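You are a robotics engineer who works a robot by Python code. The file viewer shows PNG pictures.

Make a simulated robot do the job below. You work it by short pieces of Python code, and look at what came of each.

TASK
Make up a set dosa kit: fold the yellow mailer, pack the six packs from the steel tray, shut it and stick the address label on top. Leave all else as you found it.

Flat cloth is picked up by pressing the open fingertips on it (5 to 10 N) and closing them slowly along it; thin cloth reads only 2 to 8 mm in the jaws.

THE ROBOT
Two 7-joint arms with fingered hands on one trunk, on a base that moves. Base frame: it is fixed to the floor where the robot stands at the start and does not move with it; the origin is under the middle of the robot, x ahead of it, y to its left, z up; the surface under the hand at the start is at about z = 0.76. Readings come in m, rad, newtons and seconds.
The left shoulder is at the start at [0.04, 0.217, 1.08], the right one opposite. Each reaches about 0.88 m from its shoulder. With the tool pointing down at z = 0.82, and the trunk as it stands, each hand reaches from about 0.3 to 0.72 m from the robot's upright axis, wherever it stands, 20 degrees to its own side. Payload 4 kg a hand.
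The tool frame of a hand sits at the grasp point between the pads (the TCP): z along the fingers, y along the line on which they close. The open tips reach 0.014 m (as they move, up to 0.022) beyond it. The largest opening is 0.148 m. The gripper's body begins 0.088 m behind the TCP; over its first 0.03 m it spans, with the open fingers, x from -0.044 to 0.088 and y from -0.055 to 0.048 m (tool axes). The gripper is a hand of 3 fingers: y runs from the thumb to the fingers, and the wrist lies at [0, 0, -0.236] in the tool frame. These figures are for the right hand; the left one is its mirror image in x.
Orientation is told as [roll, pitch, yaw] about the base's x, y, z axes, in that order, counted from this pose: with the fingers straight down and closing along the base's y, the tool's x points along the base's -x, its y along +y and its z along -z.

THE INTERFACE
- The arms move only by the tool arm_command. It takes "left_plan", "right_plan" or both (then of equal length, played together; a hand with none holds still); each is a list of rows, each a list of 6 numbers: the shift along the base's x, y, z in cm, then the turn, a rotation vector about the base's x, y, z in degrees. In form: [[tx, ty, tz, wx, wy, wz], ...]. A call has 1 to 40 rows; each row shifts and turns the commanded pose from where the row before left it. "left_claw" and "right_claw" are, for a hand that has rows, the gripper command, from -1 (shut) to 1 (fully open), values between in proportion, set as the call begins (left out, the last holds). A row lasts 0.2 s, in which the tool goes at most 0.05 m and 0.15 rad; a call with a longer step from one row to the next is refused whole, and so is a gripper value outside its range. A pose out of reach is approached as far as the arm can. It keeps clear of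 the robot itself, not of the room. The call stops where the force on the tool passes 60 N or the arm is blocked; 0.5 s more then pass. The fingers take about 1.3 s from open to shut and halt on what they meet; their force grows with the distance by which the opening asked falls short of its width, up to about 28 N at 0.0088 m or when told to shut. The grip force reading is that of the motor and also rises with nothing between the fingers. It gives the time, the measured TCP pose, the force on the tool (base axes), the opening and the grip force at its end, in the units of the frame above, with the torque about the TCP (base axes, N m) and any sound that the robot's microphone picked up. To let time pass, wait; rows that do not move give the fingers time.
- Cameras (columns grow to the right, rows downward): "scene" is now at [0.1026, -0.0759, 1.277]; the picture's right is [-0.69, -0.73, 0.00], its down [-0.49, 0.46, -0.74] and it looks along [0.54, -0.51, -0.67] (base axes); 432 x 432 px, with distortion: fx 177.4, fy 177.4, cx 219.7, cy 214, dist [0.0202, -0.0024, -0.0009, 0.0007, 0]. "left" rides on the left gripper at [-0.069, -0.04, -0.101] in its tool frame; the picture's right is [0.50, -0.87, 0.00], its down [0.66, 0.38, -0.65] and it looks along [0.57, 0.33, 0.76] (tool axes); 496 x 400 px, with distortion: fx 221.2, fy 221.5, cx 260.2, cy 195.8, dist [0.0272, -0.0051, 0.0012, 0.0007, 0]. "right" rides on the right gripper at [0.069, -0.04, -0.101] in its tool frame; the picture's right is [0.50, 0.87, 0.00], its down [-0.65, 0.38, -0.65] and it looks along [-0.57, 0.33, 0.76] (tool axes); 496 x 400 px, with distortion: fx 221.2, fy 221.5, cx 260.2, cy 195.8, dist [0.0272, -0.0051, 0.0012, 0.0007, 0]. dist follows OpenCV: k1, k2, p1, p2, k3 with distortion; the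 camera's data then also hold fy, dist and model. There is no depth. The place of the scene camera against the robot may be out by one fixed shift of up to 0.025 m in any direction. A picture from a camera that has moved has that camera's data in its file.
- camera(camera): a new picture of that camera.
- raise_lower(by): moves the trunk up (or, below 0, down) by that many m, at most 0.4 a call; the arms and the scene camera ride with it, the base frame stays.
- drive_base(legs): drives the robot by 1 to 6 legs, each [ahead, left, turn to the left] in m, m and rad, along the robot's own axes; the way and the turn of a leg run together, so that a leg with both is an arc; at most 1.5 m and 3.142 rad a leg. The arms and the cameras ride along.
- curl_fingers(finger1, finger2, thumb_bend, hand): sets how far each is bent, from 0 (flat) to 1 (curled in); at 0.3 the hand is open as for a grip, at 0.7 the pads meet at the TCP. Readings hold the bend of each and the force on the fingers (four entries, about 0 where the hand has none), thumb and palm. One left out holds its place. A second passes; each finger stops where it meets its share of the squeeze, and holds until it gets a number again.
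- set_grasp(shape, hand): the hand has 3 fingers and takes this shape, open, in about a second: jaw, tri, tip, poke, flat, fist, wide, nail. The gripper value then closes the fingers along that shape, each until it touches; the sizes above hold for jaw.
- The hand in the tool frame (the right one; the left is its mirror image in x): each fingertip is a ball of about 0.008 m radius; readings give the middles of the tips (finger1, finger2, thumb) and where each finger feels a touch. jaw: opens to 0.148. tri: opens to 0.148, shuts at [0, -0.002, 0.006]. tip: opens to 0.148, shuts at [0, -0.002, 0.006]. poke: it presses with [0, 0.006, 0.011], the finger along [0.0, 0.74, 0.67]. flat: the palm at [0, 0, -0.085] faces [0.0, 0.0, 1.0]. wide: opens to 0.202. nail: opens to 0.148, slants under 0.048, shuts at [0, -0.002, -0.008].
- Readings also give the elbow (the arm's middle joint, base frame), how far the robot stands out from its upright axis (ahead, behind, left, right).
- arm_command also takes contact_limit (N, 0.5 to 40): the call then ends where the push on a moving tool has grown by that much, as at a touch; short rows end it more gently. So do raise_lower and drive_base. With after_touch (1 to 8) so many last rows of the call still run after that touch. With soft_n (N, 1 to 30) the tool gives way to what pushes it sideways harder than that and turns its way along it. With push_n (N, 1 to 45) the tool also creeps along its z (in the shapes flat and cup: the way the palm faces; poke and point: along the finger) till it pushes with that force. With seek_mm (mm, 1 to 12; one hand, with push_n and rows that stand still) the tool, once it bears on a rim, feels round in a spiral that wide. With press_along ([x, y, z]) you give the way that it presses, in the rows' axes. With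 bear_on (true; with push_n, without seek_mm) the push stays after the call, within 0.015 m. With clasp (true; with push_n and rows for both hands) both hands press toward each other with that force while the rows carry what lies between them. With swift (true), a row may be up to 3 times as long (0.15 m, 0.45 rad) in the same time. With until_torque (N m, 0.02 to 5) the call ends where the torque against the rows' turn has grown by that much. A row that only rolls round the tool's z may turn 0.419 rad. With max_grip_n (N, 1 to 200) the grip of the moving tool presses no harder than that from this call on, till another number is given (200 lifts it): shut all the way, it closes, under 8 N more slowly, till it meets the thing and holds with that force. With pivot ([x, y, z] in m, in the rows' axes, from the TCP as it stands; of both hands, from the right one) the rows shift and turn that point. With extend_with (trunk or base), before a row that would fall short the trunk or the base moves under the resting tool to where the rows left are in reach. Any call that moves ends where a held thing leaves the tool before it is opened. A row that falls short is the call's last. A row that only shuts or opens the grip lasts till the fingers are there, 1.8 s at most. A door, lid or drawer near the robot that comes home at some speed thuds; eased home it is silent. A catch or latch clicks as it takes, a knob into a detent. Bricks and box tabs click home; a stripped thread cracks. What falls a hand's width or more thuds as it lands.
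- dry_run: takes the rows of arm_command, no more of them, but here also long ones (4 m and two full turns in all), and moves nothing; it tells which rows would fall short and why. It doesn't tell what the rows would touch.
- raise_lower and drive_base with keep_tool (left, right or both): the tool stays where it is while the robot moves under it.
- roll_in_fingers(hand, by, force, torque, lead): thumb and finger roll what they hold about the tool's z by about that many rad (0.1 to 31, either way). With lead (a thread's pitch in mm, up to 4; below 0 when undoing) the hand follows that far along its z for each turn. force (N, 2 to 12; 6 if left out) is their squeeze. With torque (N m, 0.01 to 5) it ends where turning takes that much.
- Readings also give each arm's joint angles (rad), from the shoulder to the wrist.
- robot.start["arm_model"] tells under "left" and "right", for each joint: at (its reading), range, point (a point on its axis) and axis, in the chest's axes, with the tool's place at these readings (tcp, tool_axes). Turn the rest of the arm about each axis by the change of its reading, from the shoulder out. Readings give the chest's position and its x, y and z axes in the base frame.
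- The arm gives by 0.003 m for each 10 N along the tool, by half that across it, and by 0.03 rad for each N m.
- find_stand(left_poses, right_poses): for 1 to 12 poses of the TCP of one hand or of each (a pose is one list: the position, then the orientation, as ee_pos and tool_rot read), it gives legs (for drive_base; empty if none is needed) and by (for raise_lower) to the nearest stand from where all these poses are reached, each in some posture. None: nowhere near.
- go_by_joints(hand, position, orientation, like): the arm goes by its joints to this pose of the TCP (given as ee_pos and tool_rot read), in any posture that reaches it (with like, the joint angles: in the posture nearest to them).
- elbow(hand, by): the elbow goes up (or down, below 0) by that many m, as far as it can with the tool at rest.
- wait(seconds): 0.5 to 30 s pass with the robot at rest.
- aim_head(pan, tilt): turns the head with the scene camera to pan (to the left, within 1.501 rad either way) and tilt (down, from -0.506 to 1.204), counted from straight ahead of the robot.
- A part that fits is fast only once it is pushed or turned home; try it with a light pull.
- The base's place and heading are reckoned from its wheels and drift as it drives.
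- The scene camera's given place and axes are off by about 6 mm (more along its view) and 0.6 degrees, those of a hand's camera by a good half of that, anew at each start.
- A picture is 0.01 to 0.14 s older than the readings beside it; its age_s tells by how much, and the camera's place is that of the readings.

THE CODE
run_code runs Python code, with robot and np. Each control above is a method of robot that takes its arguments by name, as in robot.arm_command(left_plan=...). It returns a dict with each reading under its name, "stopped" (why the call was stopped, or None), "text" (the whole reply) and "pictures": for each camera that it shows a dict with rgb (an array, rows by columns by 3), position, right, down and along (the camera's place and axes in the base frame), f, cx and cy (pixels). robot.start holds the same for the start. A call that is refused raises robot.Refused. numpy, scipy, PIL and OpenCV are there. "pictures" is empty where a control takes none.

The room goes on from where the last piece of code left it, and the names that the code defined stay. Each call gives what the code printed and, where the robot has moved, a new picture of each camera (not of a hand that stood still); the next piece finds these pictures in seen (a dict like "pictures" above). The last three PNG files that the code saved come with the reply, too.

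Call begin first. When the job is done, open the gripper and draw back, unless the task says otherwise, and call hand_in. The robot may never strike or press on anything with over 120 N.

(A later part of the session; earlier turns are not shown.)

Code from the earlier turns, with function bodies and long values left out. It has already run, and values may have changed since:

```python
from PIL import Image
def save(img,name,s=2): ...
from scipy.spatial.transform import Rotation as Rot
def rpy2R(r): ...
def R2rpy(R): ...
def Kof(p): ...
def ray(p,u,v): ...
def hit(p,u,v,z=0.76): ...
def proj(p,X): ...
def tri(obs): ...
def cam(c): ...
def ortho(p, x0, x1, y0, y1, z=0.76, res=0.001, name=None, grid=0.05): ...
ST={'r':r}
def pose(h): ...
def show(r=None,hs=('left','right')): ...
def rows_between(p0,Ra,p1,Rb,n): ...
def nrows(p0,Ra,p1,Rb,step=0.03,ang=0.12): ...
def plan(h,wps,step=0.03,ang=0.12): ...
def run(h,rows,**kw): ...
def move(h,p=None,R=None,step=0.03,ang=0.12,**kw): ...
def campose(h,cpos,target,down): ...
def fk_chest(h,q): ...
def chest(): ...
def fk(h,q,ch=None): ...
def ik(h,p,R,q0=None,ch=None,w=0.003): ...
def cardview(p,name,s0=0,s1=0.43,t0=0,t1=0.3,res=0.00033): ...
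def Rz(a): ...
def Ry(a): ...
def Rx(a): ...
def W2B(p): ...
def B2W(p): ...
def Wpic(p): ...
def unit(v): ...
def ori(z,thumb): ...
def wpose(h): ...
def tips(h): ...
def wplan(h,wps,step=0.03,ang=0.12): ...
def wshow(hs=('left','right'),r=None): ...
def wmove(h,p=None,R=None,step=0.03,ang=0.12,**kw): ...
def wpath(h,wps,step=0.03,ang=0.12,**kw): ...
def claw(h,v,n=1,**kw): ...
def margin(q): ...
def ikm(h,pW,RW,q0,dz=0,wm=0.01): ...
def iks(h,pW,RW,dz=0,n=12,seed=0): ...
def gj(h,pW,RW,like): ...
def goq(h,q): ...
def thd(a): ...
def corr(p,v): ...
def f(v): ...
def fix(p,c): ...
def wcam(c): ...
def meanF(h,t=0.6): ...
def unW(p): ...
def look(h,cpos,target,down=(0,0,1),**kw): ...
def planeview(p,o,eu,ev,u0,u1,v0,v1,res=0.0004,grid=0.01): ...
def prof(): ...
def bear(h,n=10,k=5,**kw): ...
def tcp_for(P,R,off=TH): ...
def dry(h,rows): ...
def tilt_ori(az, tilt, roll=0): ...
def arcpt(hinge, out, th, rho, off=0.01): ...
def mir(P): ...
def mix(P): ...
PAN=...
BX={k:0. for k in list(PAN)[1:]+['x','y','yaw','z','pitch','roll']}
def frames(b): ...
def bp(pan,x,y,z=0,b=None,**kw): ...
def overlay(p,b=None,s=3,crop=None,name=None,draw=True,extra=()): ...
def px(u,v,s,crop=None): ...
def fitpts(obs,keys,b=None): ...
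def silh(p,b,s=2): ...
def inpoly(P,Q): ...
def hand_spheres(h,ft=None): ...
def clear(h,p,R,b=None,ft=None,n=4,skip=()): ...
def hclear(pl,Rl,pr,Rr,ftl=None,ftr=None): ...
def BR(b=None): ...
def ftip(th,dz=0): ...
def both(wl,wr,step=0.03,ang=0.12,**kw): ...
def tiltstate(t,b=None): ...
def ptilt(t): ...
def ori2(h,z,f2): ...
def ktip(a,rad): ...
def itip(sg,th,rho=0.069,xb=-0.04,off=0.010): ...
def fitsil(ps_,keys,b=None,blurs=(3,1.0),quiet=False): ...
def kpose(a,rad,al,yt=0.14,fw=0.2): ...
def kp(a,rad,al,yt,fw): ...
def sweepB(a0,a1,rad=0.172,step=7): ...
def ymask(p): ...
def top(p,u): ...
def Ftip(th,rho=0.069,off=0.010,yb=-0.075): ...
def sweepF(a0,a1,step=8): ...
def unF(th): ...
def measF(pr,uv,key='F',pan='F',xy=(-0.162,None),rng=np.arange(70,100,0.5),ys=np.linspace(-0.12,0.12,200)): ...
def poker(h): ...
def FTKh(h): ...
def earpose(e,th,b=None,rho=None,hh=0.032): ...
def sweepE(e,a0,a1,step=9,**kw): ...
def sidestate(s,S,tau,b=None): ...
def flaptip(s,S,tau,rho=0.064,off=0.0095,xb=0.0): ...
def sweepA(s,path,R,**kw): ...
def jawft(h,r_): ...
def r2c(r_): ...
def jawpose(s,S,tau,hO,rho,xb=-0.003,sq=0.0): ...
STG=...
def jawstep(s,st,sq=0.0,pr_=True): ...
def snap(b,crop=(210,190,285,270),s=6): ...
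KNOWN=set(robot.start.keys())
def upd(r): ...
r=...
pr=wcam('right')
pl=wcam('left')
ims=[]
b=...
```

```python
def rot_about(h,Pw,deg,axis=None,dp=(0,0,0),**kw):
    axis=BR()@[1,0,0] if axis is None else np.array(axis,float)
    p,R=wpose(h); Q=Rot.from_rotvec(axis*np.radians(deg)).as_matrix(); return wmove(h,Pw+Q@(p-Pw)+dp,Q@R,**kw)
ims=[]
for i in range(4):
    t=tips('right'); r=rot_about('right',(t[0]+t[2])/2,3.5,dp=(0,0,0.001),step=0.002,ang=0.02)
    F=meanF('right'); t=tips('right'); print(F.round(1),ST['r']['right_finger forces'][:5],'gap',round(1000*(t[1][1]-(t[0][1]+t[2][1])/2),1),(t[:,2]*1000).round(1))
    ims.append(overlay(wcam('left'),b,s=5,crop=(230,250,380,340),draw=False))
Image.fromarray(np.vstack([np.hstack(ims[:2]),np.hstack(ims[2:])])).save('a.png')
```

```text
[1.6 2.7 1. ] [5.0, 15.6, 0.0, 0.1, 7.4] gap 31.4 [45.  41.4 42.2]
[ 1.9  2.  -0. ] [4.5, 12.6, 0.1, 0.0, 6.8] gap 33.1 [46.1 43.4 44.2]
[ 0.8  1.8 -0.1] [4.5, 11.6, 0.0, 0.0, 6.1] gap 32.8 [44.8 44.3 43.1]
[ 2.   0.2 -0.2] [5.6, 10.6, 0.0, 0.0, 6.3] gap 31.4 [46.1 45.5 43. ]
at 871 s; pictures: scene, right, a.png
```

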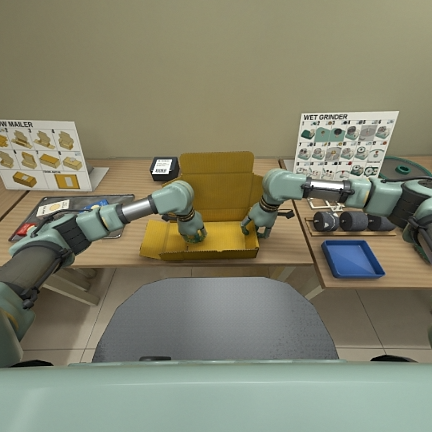

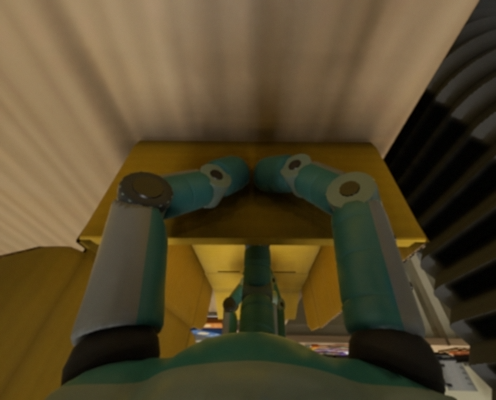

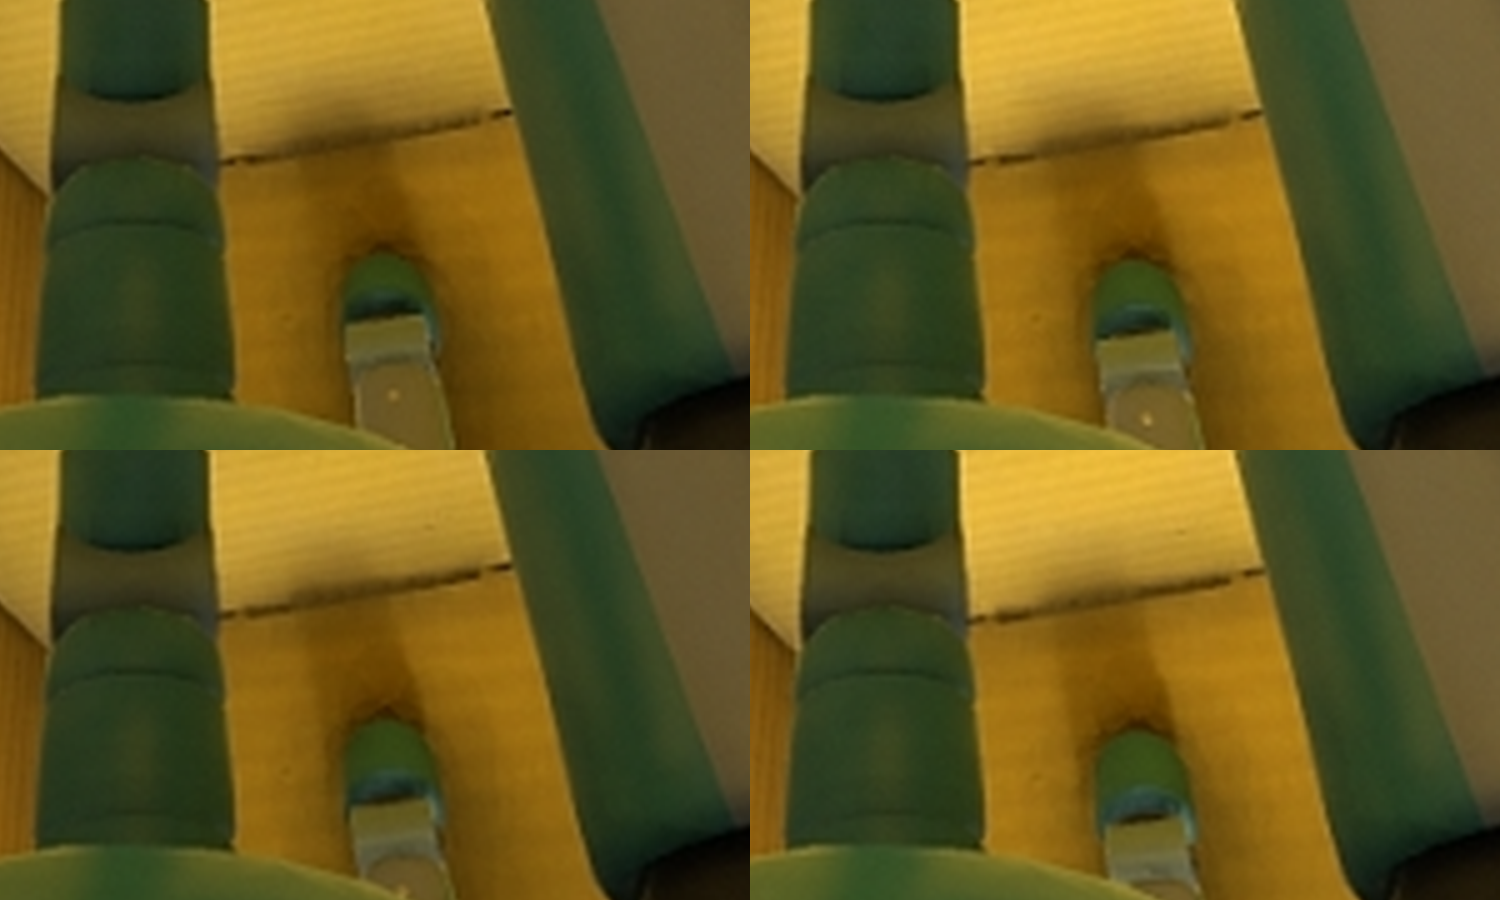

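```python
wshow()
b=dict(BX,SR=90,sR=84,IR=84,F=86,B=86)
pl=wcam('left'); pr=wcam('right'); ps=wcam('scene')
overlay(pl,b,s=2.5,name='a.png',draw=False); overlay(pr,b,s=2.5,name='b.png',draw=False); overlay(ps,b,s=3,name='c.png',draw=False)
print(tips('right')*1000)
print(PAN)
```

```text
left W [-20.4  77.6  17.2] z [ 0.04 -0.13 -0.99] th [0.97 0.26 0.  ] F [-5.6  4.1 25. ] w 0.0002 ff [0.0, 0.1, 0.0, 0.1, 0.1] q [0.99, 0.48, -1.31, 1.75, 1.64, -1.81, -1.14]
right W [ -16.2 -136.7   47.3] z [-0.    0.16 -0.99] th [ 0.88 -0.46 -0.08] F [ 2.1 -0.4 -0.3] w 0.0275 ff [5.6, 10.6, 0.0, 0.0, 6.3] q [1.25, 0.65, -1.6, 1.8, 1.78, -1.51, -1.03]
   left_mean force : [-4.61, 5.01, 24.82]
   left_still pressing with : 24
   right_mean force : [2.04, -0.22, -0.18]
   right_touch : [[0.0036, 0.0022, 0.0059], [-0.0162, 0.0089, 0.0058], [-0.0047, -0.0117, 0.0027]]
[[ -21.19275409 -143.98733577   46.06403371]
 [ -16.54943692 -112.22635125   45.49004074]
 [  -2.45361831 -143.18124889   42.96968172]]
{'base': (None, None, None, [(-0.084, -0.128), (-0.084, 0.128), (0.084, 0.128), (0.084, -0.128)]), 'F': ('base', (-0.084, 0), (-1, 0), [(-0.084, -0.125), (-0.162, -0.125), (-0.162, -0.011), (-0.151, 0), (-0.162, 0.011), (-0.162, 0.125), (-0.084, 0.125)]), 'B': ('base', (0.084, 0), (1, 0), [(0.084, -0.125), (0.163, -0.125), (0.163, 0.125), (0.084, 0.125)]), 'eFL': ('F', (0, 0.125), (0, 1), [(-0.088, 0.125), (-0.088, 0.201), (-0.092, 0.205), (-0.145, 0.205), (-0.157, 0.18), (-0.161, 0.125)]), 'eFR': ('F', (0, -0.125), (0, -1), [(-0.088, -0.125), (-0.088, -0.201), (-0.092, -0.205), (-0.145, -0.205), (-0.157, -0.18), (-0.161, -0.125)]), 'eBL': ('B', (0, 0.125), (0, 1), [(0.088, 0.125), (0.088, 0.201), (0.092, 0.205), (0.145, 0.205), (0.157, 0.18), (0.161, 0.125)]), 'eBR': ('B', (0, -0.125), (0, -1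), [(0.088, -0.125), (0.088, -0.201), (0.092, -0.205), (0.145, -0.205), (0.157, -0.18), (0.161, -0.125)]), 'SL': ('base', (0, 0.128), (0, 1), [(-0.086, 0.128), (-0.086, 0.207), (0.086, 0.207), (0.086, 0.128)]), 'SR': ('base', (0, -0.128), (0, -1), [(-0.086, -0.128), (-0.086, -0.207), (0.086, -0.207), (0.086, -0.128)]), 'sL': ('SL', (0, 0.207), (0, 1), [(-0.082, 0.207), (-0.082, 0.2135), (0.082, 0.2135), (0.082, 0.207)]), 'sR': ('SR', (0, -0.207), (0, -1), [(-0.082, -0.207), (-0.082, -0.2135), (0.082, -0.2135), (0.082, -0.207)]), 'IL': ('sL', (0, 0.2135), (0, 1), [(-0.082, 0.2135), (-0.079, 0.289), (-0.059, 0.289), (-0.058, 0.292), (-0.03, 0.292), (-0.029, 0.289), (0.029, 0.289), (0.03, 0.292), (0.058, 0.292), (0.059, 0.289), (0.079, 0.289), (0.082, 0.2135)]), 'IR': ('sR', (0, -0.2135), (0, -1), [(-0.082, -0.2135), (-0.079, -0.289), (-0.059, -0.289), (-0.058, -0.292), (-0.03, -0.292), (-0.029, -0.289), (0.029, -0.289), (0.03, -0.292), (0.058, -0.292), (0.059, -0.289), (0.079, -0.289), (0.082, -0.2135)]), 'lid': ('B', (0.163, 0), (1, 0), [(0.163, -0.118), (0.328, -0.118), (0.328, 0.118), (0.163, 0.118)]), 'wL': ('lid', (0, 0.118), (0, 1), [(0.166, 0.118), (0.169, 0.132), (0.18, 0.15), (0.204, 0.17), (0.236, 0.187), (0.297, 0.187), (0.32, 0.118)]), 'wR': ('lid', (0, -0.118), (0, -1), [(0.166, -0.118), (0.169, -0.132), (0.18, -0.15), (0.204, -0.17), (0.236, -0.187), (0.297, -0.187), (0.32, -0.118)]), 'T': ('lid', (0.328, 0), (1, 0), [(0.328, -0.112), (0.38, -0.112), (0.394, -0.106), (0.4, -0.092), (0.4, 0.092), (0.394, 0.106), (0.38, 0.112), (0.328, 0.112)])}
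at 871 s; pictures: a.png, b.png, c.png
```

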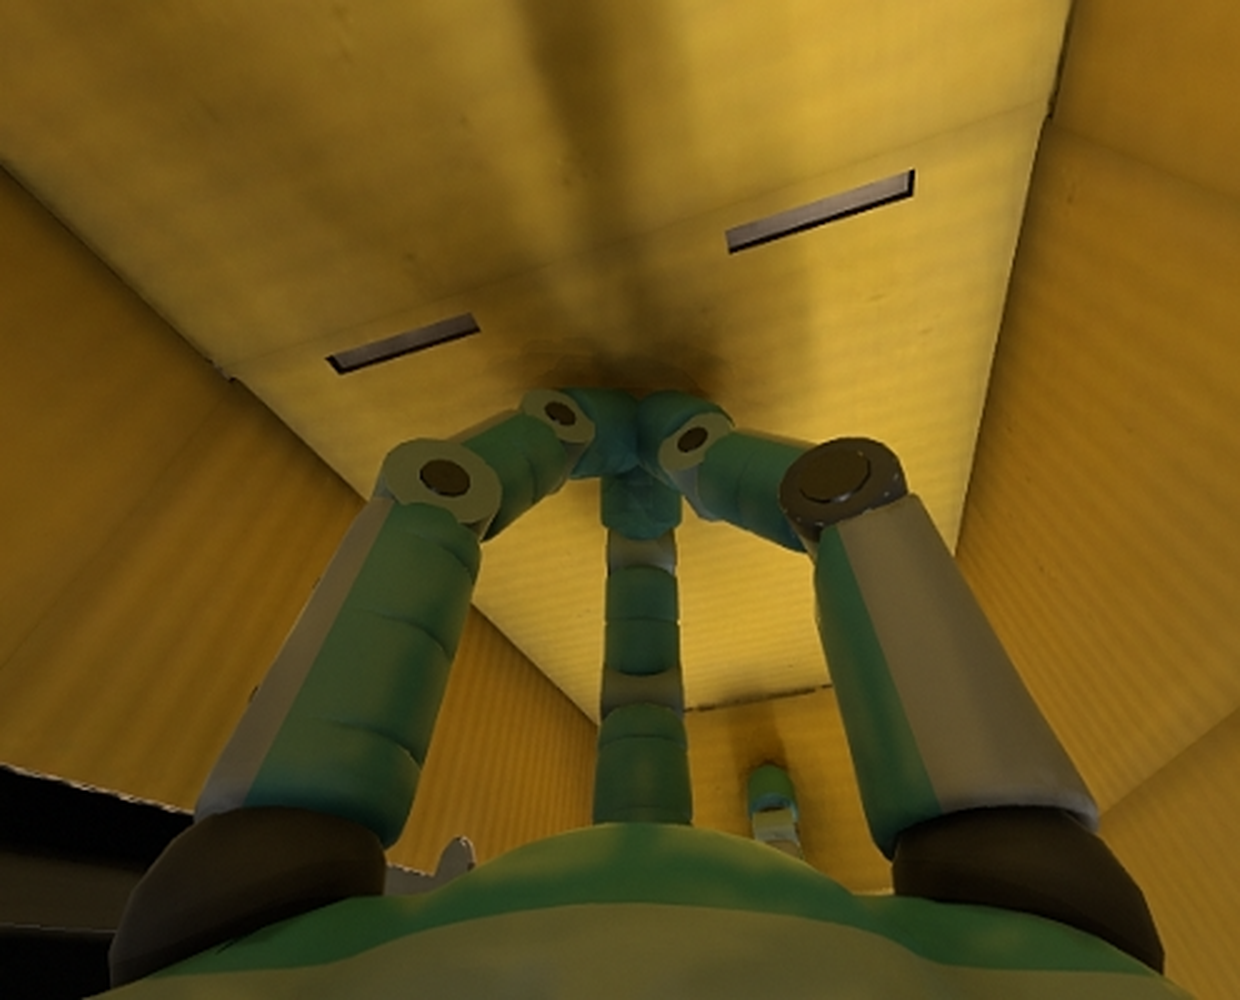

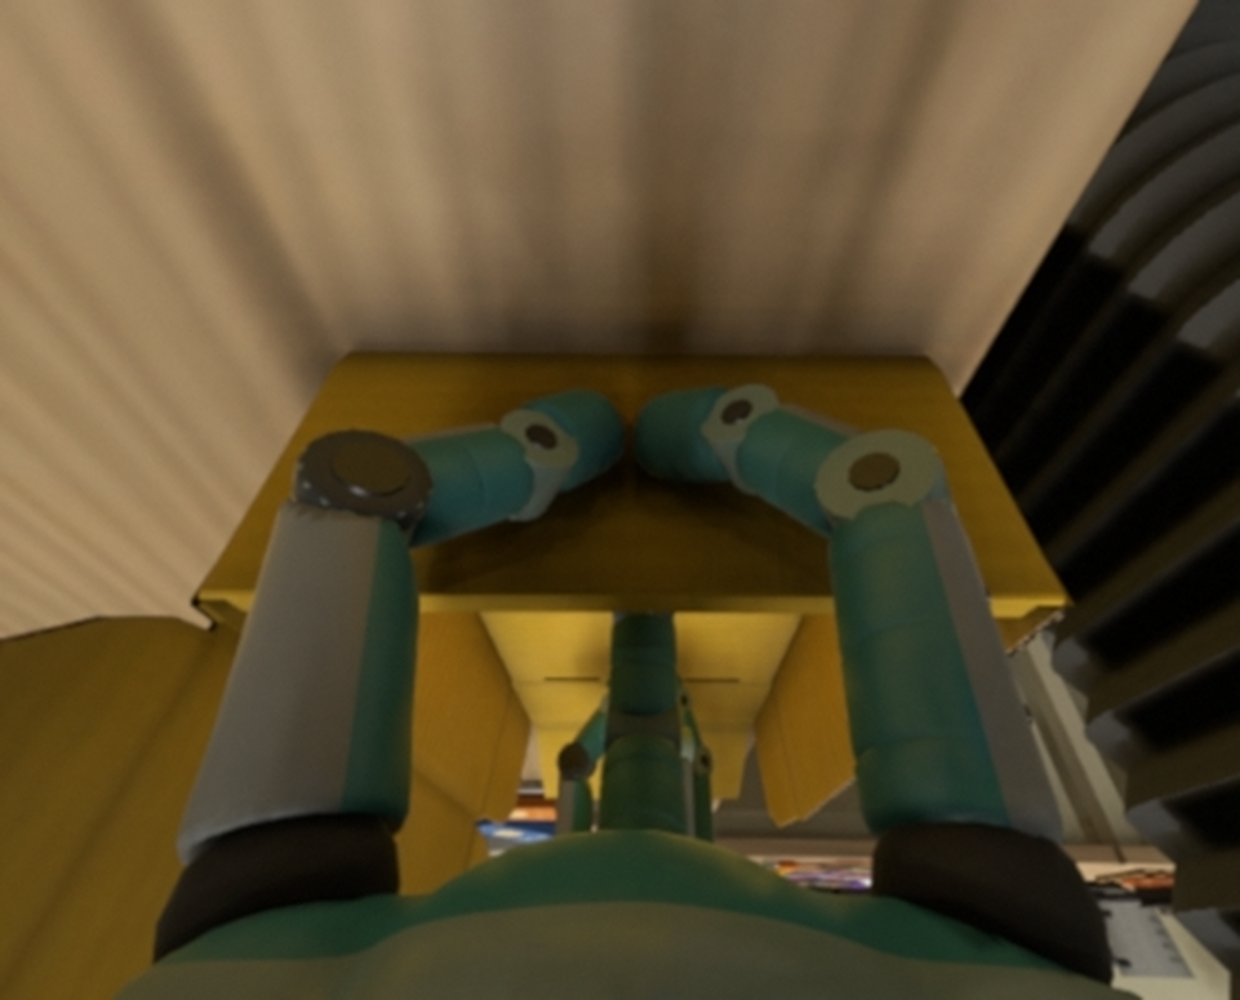

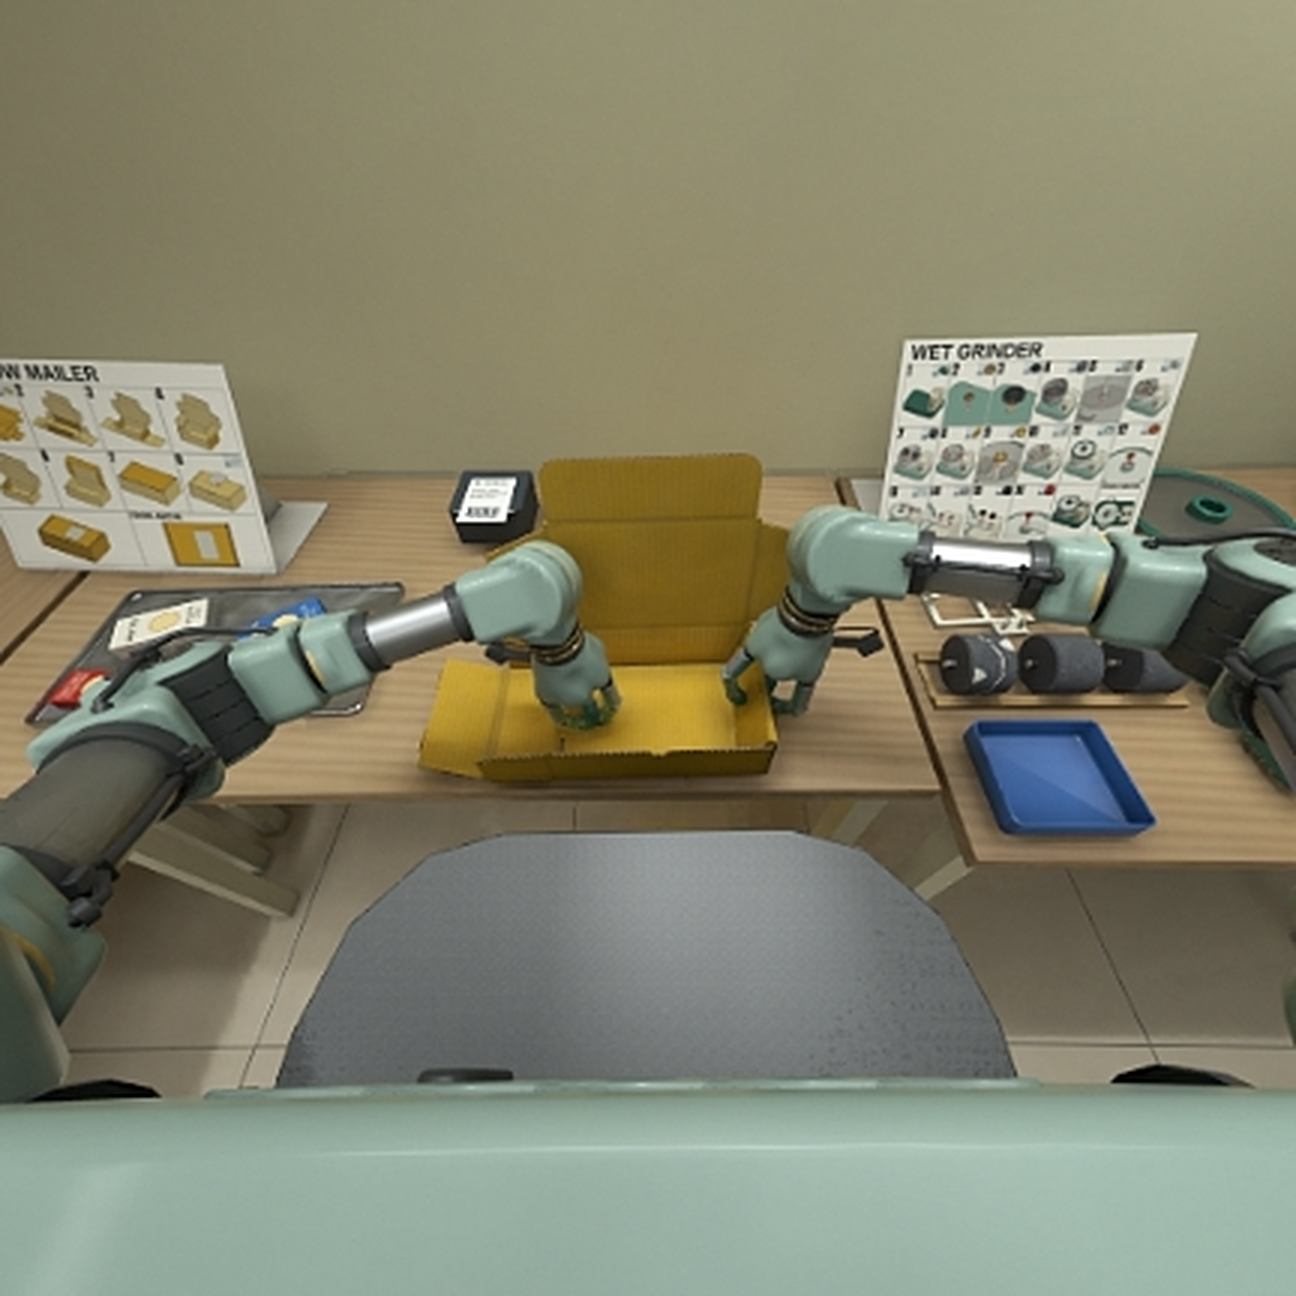

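```python
def gap():
    t=tips('right'); return round(1000*(t[1,1]-(t[0,1]+t[2,1])/2),1)
def zoomL(name=None):
    pl=wcam('left'); return overlay(pl,dict(BX,SR=90,sR=90,IR=90,F=86,B=86),s=6,crop=(255,255,385,360),draw=False,name=name)
ims=[zoomL()]
for g,rr in ((22,0.013),(30,0.008)):
    r=claw('right',r2c(rr),n=4,max_grip_n=g); F=meanF('right',0.6)
    print(g,'F',F.round(1),'ff',ST['r']['right_finger forces'],'gap',gap(),'grip',ST['r']['right_grip_force'] if 'right_grip_force' in ST['r'] else None)
    ims.append(zoomL())
save(np.hstack(ims),'a.png') if False else Image.fromarray(np.hstack(ims)).save('a.png')
print([k for k in ST['r']])
```

```text
22 F [2.6 0.3 0.1] ff [7.9, 17.7, 0.1, 0.0, 12.1, 0.0] gap 28.9 grip None
30 F [ 2.4 -0.5 -0.4] ff [16.3, 22.2, 0.0, 0.1, 18.6, 0.0] gap 24.0 grip None
['stopped', 'text', 'time_s', 'left_ee_pos', 'left_tool_rot', 'left_contact_force', 'left_mean force', 'left_still pressing with', 'left_torque', 'left_grip_width', 'left_gripper_force', 'left_shape', 'left_bend', 'left_finger forces', 'left_fingertips', 'left_joint angles', 'left_elbow', 'right_ee_pos', 'right_tool_rot', 'right_contact_force', 'right_mean force', 'right_torque', 'right_grip_width', 'right_gripper_force', 'right_shape', 'right_bend', 'right_finger forces', 'right_fingertips', 'right_touch', 'right_joint angles', 'right_elbow', 'trunk travel left (down, up)', 'robot x, y, heading', 'stands out', 'chest position', 'chest axes', 'head pan, tilt', 'pictures']
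at 875 s; pictures: scene, right
```

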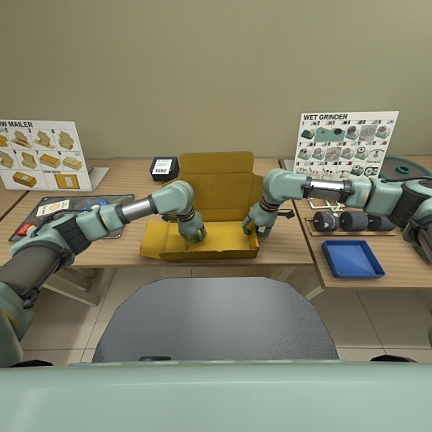

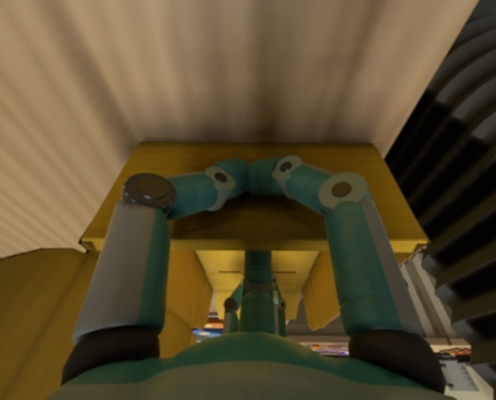

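```python
print(ST['r']['text'])
im=np.hstack(ims); print(im.shape)
Image.fromarray(im).resize((im.shape[1]*2//3,im.shape[0]*2//3)).save('b.png')
```

```text
time_s: 874.8
left_ee_pos: [0.3969, -0.4718, 0.7785]
left_tool_rot: [-0.002, 0.131, 1.631]
left_contact_force: [-3.9, 4.0, 25.0]
left_mean force: [-4.42, 4.53, 24.84]
left_still pressing with: 24
left_torque: [0.15, 0.02, -0.02]
left_grip_width: 0.0002
left_gripper_force: 28.0
left_shape: jaw
left_bend: [0.71, 0.71, 0.7]
left_finger forces: [0.1, 0.0, 0.0, 0.0, 0.0, 0.0]
left_fingertips: [[-0.0054, 0.0049, 0.0059], [0.0049, 0.0049, 0.0062], [-0.0001, -0.0039, 0.0058]]
left_joint angles: [0.986, 0.475, -1.312, 1.749, 1.639, -1.808, -1.136]
left_elbow: [0.3161, -0.1701, 1.0127]
right_ee_pos: [0.3598, -0.6837, 0.8081]
right_tool_rot: [0.077, -0.134, 0.873]
right_contact_force: [2.6, -0.2, 0.7]
right_mean force: [2.29, -1.01, -0.37]
right_torque: [-0.08, 0.06, -0.13]
right_grip_width: 0.024
right_gripper_force: 28.3
right_shape: jaw
right_bend: [0.74, 0.65, 0.65]
right_finger forces: [16.3, 22.2, 0.0, 0.1, 18.6, 0.0]
right_fingertips: [[0.0055, -0.0034, -0.0021], [-0.0149, 0.0089, 0.004], [0.0003, -0.0125, 0.0022]]
right_touch: [[0.0024, -0.0041, 0.0047], [-0.0115, 0.0072, 0.0043], [-0.0018, -0.0087, 0.0033]]
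right_joint angles: [1.255, 0.648, -1.604, 1.796, 1.777, -1.511, -1.033]
right_elbow: [0.1767, -0.9315, 1.0967]
trunk travel left (down, up): [-0.364, 0.141]
robot x, y, heading: [-0.0712, -0.4611, -0.185]
stands out: [0.526, 0.276, 0.426, 0.478]
chest position: [-0.0712, -0.4633, 1.1917]
chest axes: [[0.9824, -0.1867, -0.0024], [0.1867, 0.9824, 0.0003], [0.0023, -0.0008, 1.0]]
head pan, tilt: [0.002, 0.899]
(630, 2340, 3)
at 875 s; pictures: b.png
```

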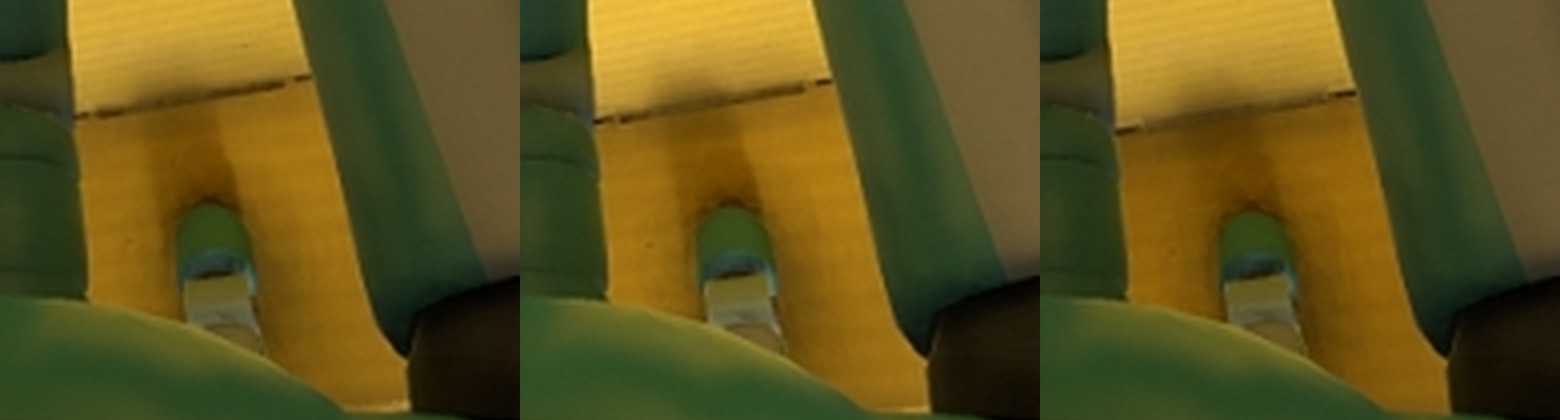

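```python
print(KNOWN)
ims=[zoomL()]
for rr in (0.0135,0.018,0.026):
    r=claw('right',r2c(rr),n=3); F=meanF('right',0.6)
    print(rr,'F',F.round(1),'ff',ST['r']['right_finger forces'],'gap',gap())
    ims.append(zoomL())
im=np.hstack(ims); Image.fromarray(im).resize((im.shape[1]//2,im.shape[0]//2)).save('a.png')
```

```text
{'trunk travel left (down, up)', 'left_torque', 'chest position', 'stands out', 'left_fingertips', 'right_grip_width', 'right_contact_force', 'right_elbow', 'left_shape', 'right_tool_rot', 'left_joint angles', 'right_ee_pos', 'right_finger forces', 'right_shape', 'left_bend', 'right_joint angles', 'right_fingertips', 'pictures', 'right_gripper_force', 'stopped', 'robot x, y, heading', 'chest axes', 'right_torque', 'left_elbow', 'left_gripper_force', 'left_grip_width', 'left_tool_rot', 'left_contact_force', 'left_finger forces', 'left_ee_pos', 'text', 'arm_model', 'right_bend', 'head pan, tilt', 'time_s'}
0.0135 F [ 2.6 -1.2 -0.1] ff [0.0, 21.4, 0.0, 0.0, 23.0, 0.1] gap 19.7
  !! heard : click, click
0.018 F [-0.5 -1.5  0.2] ff [0.9, 0.6, 0.1, 0.1, 1.8, 0.0] gap 24.0
  !! heard : click, click
0.026 F [ 0.   0.5 -0.2] ff [0.1, 0.0, 0.1, 0.0, 0.0, 0.0] gap 38.0
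at 881 s; pictures: scene, right, a.png
```

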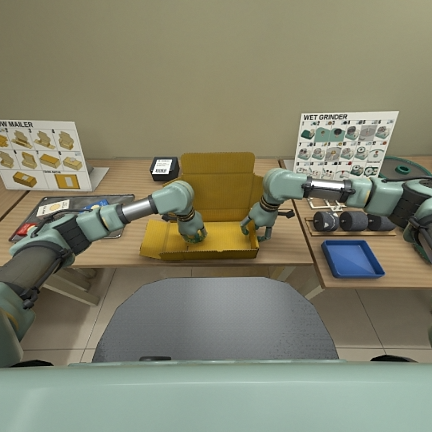

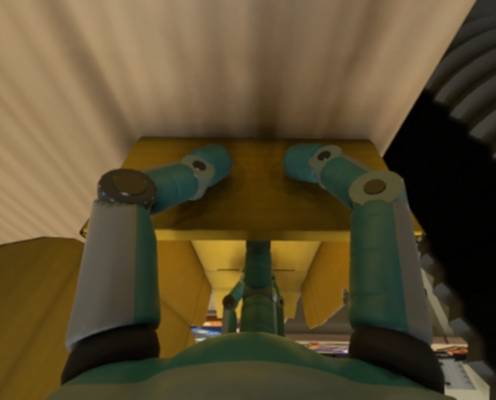

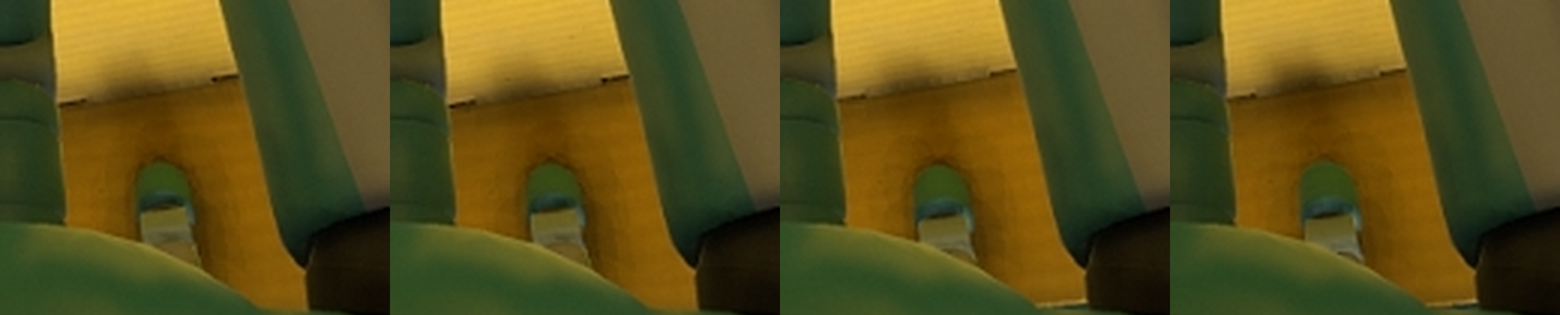

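```python
BX.update(SR=90,sR=90,IR=90,F=88,B=88)
claw('right',r2c(0.032),n=2,max_grip_n=200)
p,R=wpose('right')
wmove('right',p+[0,0.0,0.035],None,step=0.012)
R2=Rx(-14)@R
wmove('right',np.array([-0.02,-0.14,0.14]),R2,step=0.02)
wshow(); print(tips('right')*1000)
pl=wcam('left'); pr=wcam('right'); ps=wcam('scene')
overlay(pl,s=2.5,name='a.png',draw=False); overlay(pr,s=2.5,name='b.png',draw=False); Image.fromarray(snap(BX,crop=(130,140,300,280),s=5)).save('c.png')
```

```text
left W [-20.9  77.4  17.1] z [ 0.04 -0.13 -0.99] th [0.97 0.26 0.  ] F [-3.8  2.6 23.4] w 0.0002 ff [0.0, 0.1, 0.0, 0.0, 0.0] q [0.99, 0.47, -1.31, 1.74, 1.64, -1.81, -1.14]
right W [ -20.6 -140.7  139.4] z [-0.   -0.09 -1.  ] th [ 0.88 -0.47  0.04] F [ 0.8 -1.  -0.3] w 0.0502 ff [0.0, 0.1, 0.1, 0.1, 0.0] q [1.57, 0.53, -1.75, 1.87, 2.06, -1.79, -0.74]
   left_still pressing with : 24
   right joints allow a turn about the tool's z of : [4.189, -2.793]
[[ -47.66521742 -157.7064989   134.78431799]
 [ -21.91975703 -109.72337386  130.77795052]
 [   6.64227521 -156.21624344  136.41385262]]
at 884 s; pictures: scene, right, a.png, b.png, c.png
```

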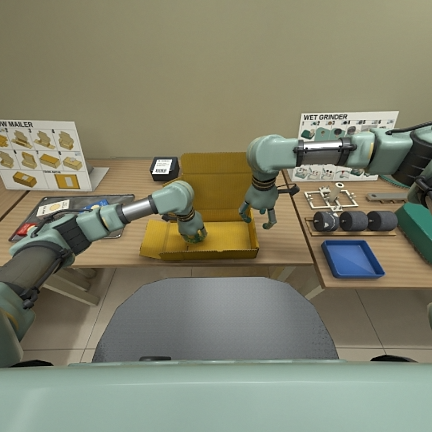

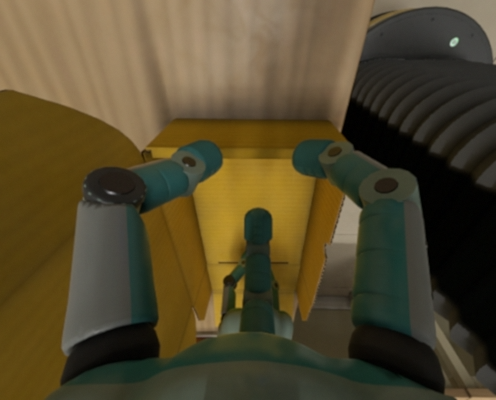

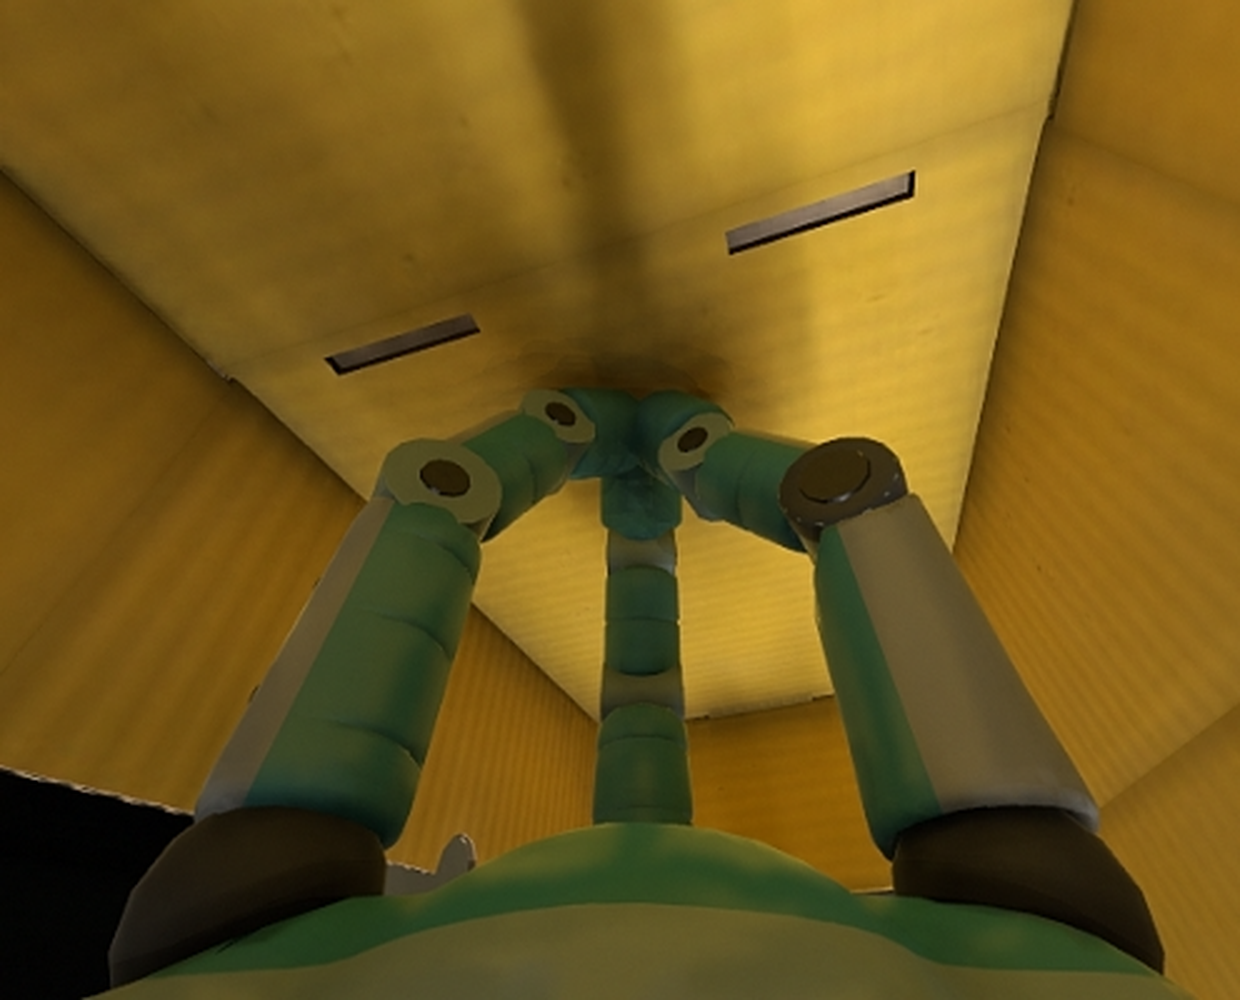

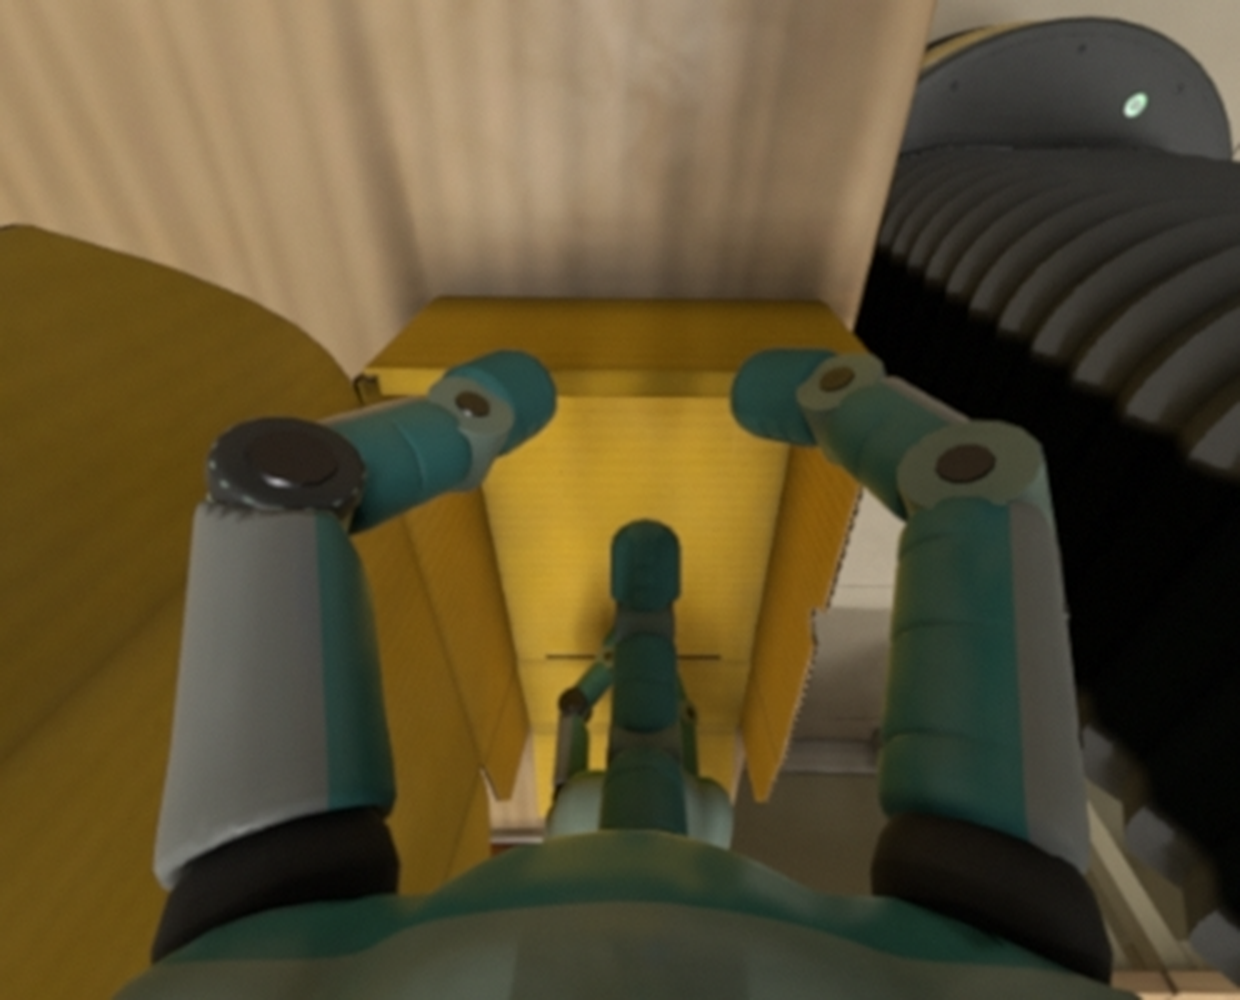

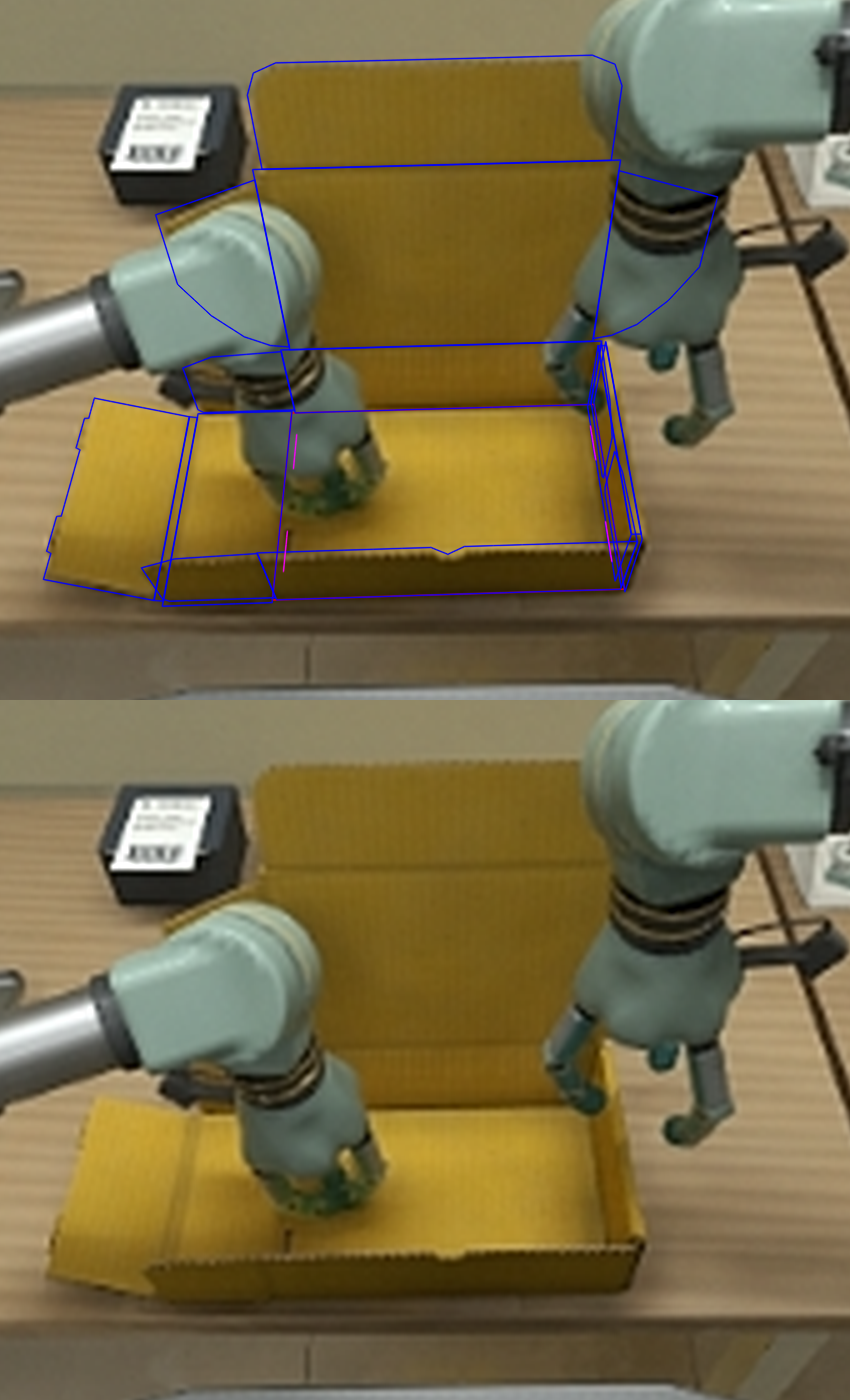

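```python
SH=np.array([[0.005,0.005,0.006],[-0.005,0.005,0.006],[0,-0.004,0.006]])
for yb in (-0.05,-0.06,-0.07):
  for tl in (0.0,0.13):
    Rh=ori(np.array([0.04,tl,-0.99]),thd(-15)); ph=bp('base',-0.002,yb,0.016)
    print(yb,tl,clear('right',ph,Rh,ft=SH,skip=('base',)))
    print('   ',[ (e,t,hclear(*earpose(e,t),ph,Rh)) for e in ('eFL','eBL') for t in (90,126)])
```

```text
-0.05 0.0 f1T-table:3 cam-SR:26 cam-sR:26 cam-IR:27
    [('eFL', 90, (148, 'wrist', 'wrist')), ('eFL', 126, (108, 'wrist', 'wrist')), ('eBL', 90, (151, 'wrist', 'wrist')), ('eBL', 126, (110, 'wrist', 'wrist'))]
-0.05 0.13 f1T-table:2 cam-SR:19 cam-sR:19 cam-IR:23
    [('eFL', 90, (180, 'wrist', 'wrist')), ('eFL', 126, (140, 'wrist', 'wrist')), ('eBL', 90, (183, 'f2p', 'f2p')), ('eBL', 126, (137, 'f2p', 'f2p'))]
-0.06 0.0 f1T-table:3 f1p-IR:22 f1p-sR:23 f1p-eFR:25
    [('eFL', 90, (158, 'wrist', 'wrist')), ('eFL', 126, (118, 'wrist', 'wrist')), ('eBL', 90, (161, 'wrist', 'wrist')), ('eBL', 126, (120, 'wrist', 'wrist'))]
-0.06 0.13 f1T-table:2 f1p-IR:15 f1p-sR:15 f1p-eFR:18
    [('eFL', 90, (190, 'wrist', 'wrist')), ('eFL', 126, (150, 'wrist', 'wrist')), ('eBL', 90, (193, 'f2p', 'f2p')), ('eBL', 126, (146, 'f2p', 'f2p'))]
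-0.07 0.0 f1T-table:3 f1p-IR:12 f1p-sR:13 f1p-eFR:15
    [('eFL', 90, (168, 'wrist', 'wrist')), ('eFL', 126, (128, 'wrist', 'wrist')), ('eBL', 90, (171, 'wrist', 'wrist')), ('eBL', 126, (129, 'wrist', 'wrist'))]
-0.07 0.13 f1T-table:2 f1p-IR:5 f1p-sR:5 f1p-eFR:8
    [('eFL', 90, (200, 'wrist', 'wrist')), ('eFL', 126, (160, 'wrist', 'wrist')), ('eBL', 90, (202, 'f2p', 'f2p')), ('eBL', 126, (156, 'f2p', 'f2p'))]
at 884 s; pictures: none, as the robot has not moved
```

```python
p,R=wpose('left')
wmove('left',p+[0,0,0.02],None,step=0.01)
wmove('left',np.array([-0.03,0.10,0.15]),None)
wmove('left',np.array([-0.05,0.22,0.17]),None)
claw('right',-1,n=1)
Rh=ori(np.array([0.04,0.08,-0.99]),thd(-15)); ph=bp('base',-0.002,-0.045,0.016)
wmove('right',ph+[0,0,0.12],Rh)
print(clear('right',ph,Rh,skip=('base',)))
wmove('right',ph+[0,0,0.012],Rh,step=0.02)
wmove('right',ph+[0,0,-0.006],Rh,step=0.004,contact_limit=4)
bear('right',24,k=6,press_along=[0,0,-1])
poker('left'); wshow()
for e in ('eFL','eBL'):
    print(e,[ (t,clear('left',*earpose(e,t),b=dict(BX,**{e:max(t,0)}),n=3)) for t in (-14,0,30,60,90,110,126)])
```

```text
f1T-table:3 cam-SR:20 cam-sR:20 cam-IR:22
  !! STOP stopped in row 5 (right hand): the force on the tool changed by as much as was asked; the commanded pose now l
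[[-0.0162, 0.0094, -0.033], [0.097, 0.0558, -0.013], [-0.0005, 0.0211, -0.0277]]
left W [-50.9 220.5 170.8] z [ 0.03 -0.13 -0.99] th [ 0.97  0.26 -0.01] F [ 0.6 -0.7 -0.6] w 0.0056 ff [0.0, 0.1, 0.0, 0.1, 0.1] q [1.28, 0.9, -1.26, 2.06, 2.11, -1.94, -1.14]
right W [-17.8 -51.3  15.7] z [ 0.04  0.08 -1.  ] th [ 0.97 -0.26  0.02] F [-4.  -4.6 23.8] w 0.0001 ff [0.0, 0.1, 0.0, 0.1, 0.0] q [1.22, 0.39, -1.66, 1.7, 1.65, -1.56, -1.05]
   left_mean force : [-0.09, 0.05, 0.1]
   right_mean force : [-5.15, -2.49, 23.39]
   right_still pressing with : 24
eFL [(-14, 'f2T-eFL:16 f2m-eFL:17 f2T-SL:29'), (0, 'f2T-eFL:2 f2m-eFL:3 f2p-eFL:18'), (30, 'f2T-eFL:2 f2m-eFL:4 f2T-SL:22'), (60, 'f2T-eFL:1 f2m-eFL:4 f2T-SL:23'), (90, 'f2T-eFL:1 f2m-eFL:4 f2T-SL:23'), (110, 'f2T-eFL:1 f2m-eFL:3 f2p-eFL:22'), (126, 'f2T-eFL:0 f2m-eFL:3 f2p-eFL:19')]
eBL [(-14, 'f2m-eBL:13 f2T-eBL:14 f2p-eBL:18'), (0, 'f2m-eBL:-1 f2T-eBL:0 f2p-eBL:9'), (30, 'f2T-eBL:1 f2m-eBL:1 thT-IL:12'), (60, 'f2T-eBL:1 f2m-eBL:3 thT-IL:17'), (90, 'f2T-eBL:1 f2m-eBL:4 f1p-IL:19'), (110, 'f2T-eBL:1 f2m-eBL:5 f2T-base:23'), (126, 'f1p-eFL:-6 f1m-eFL:-1 f2T-eBL:1')]
at 906 s; pictures: scene, right, left
```

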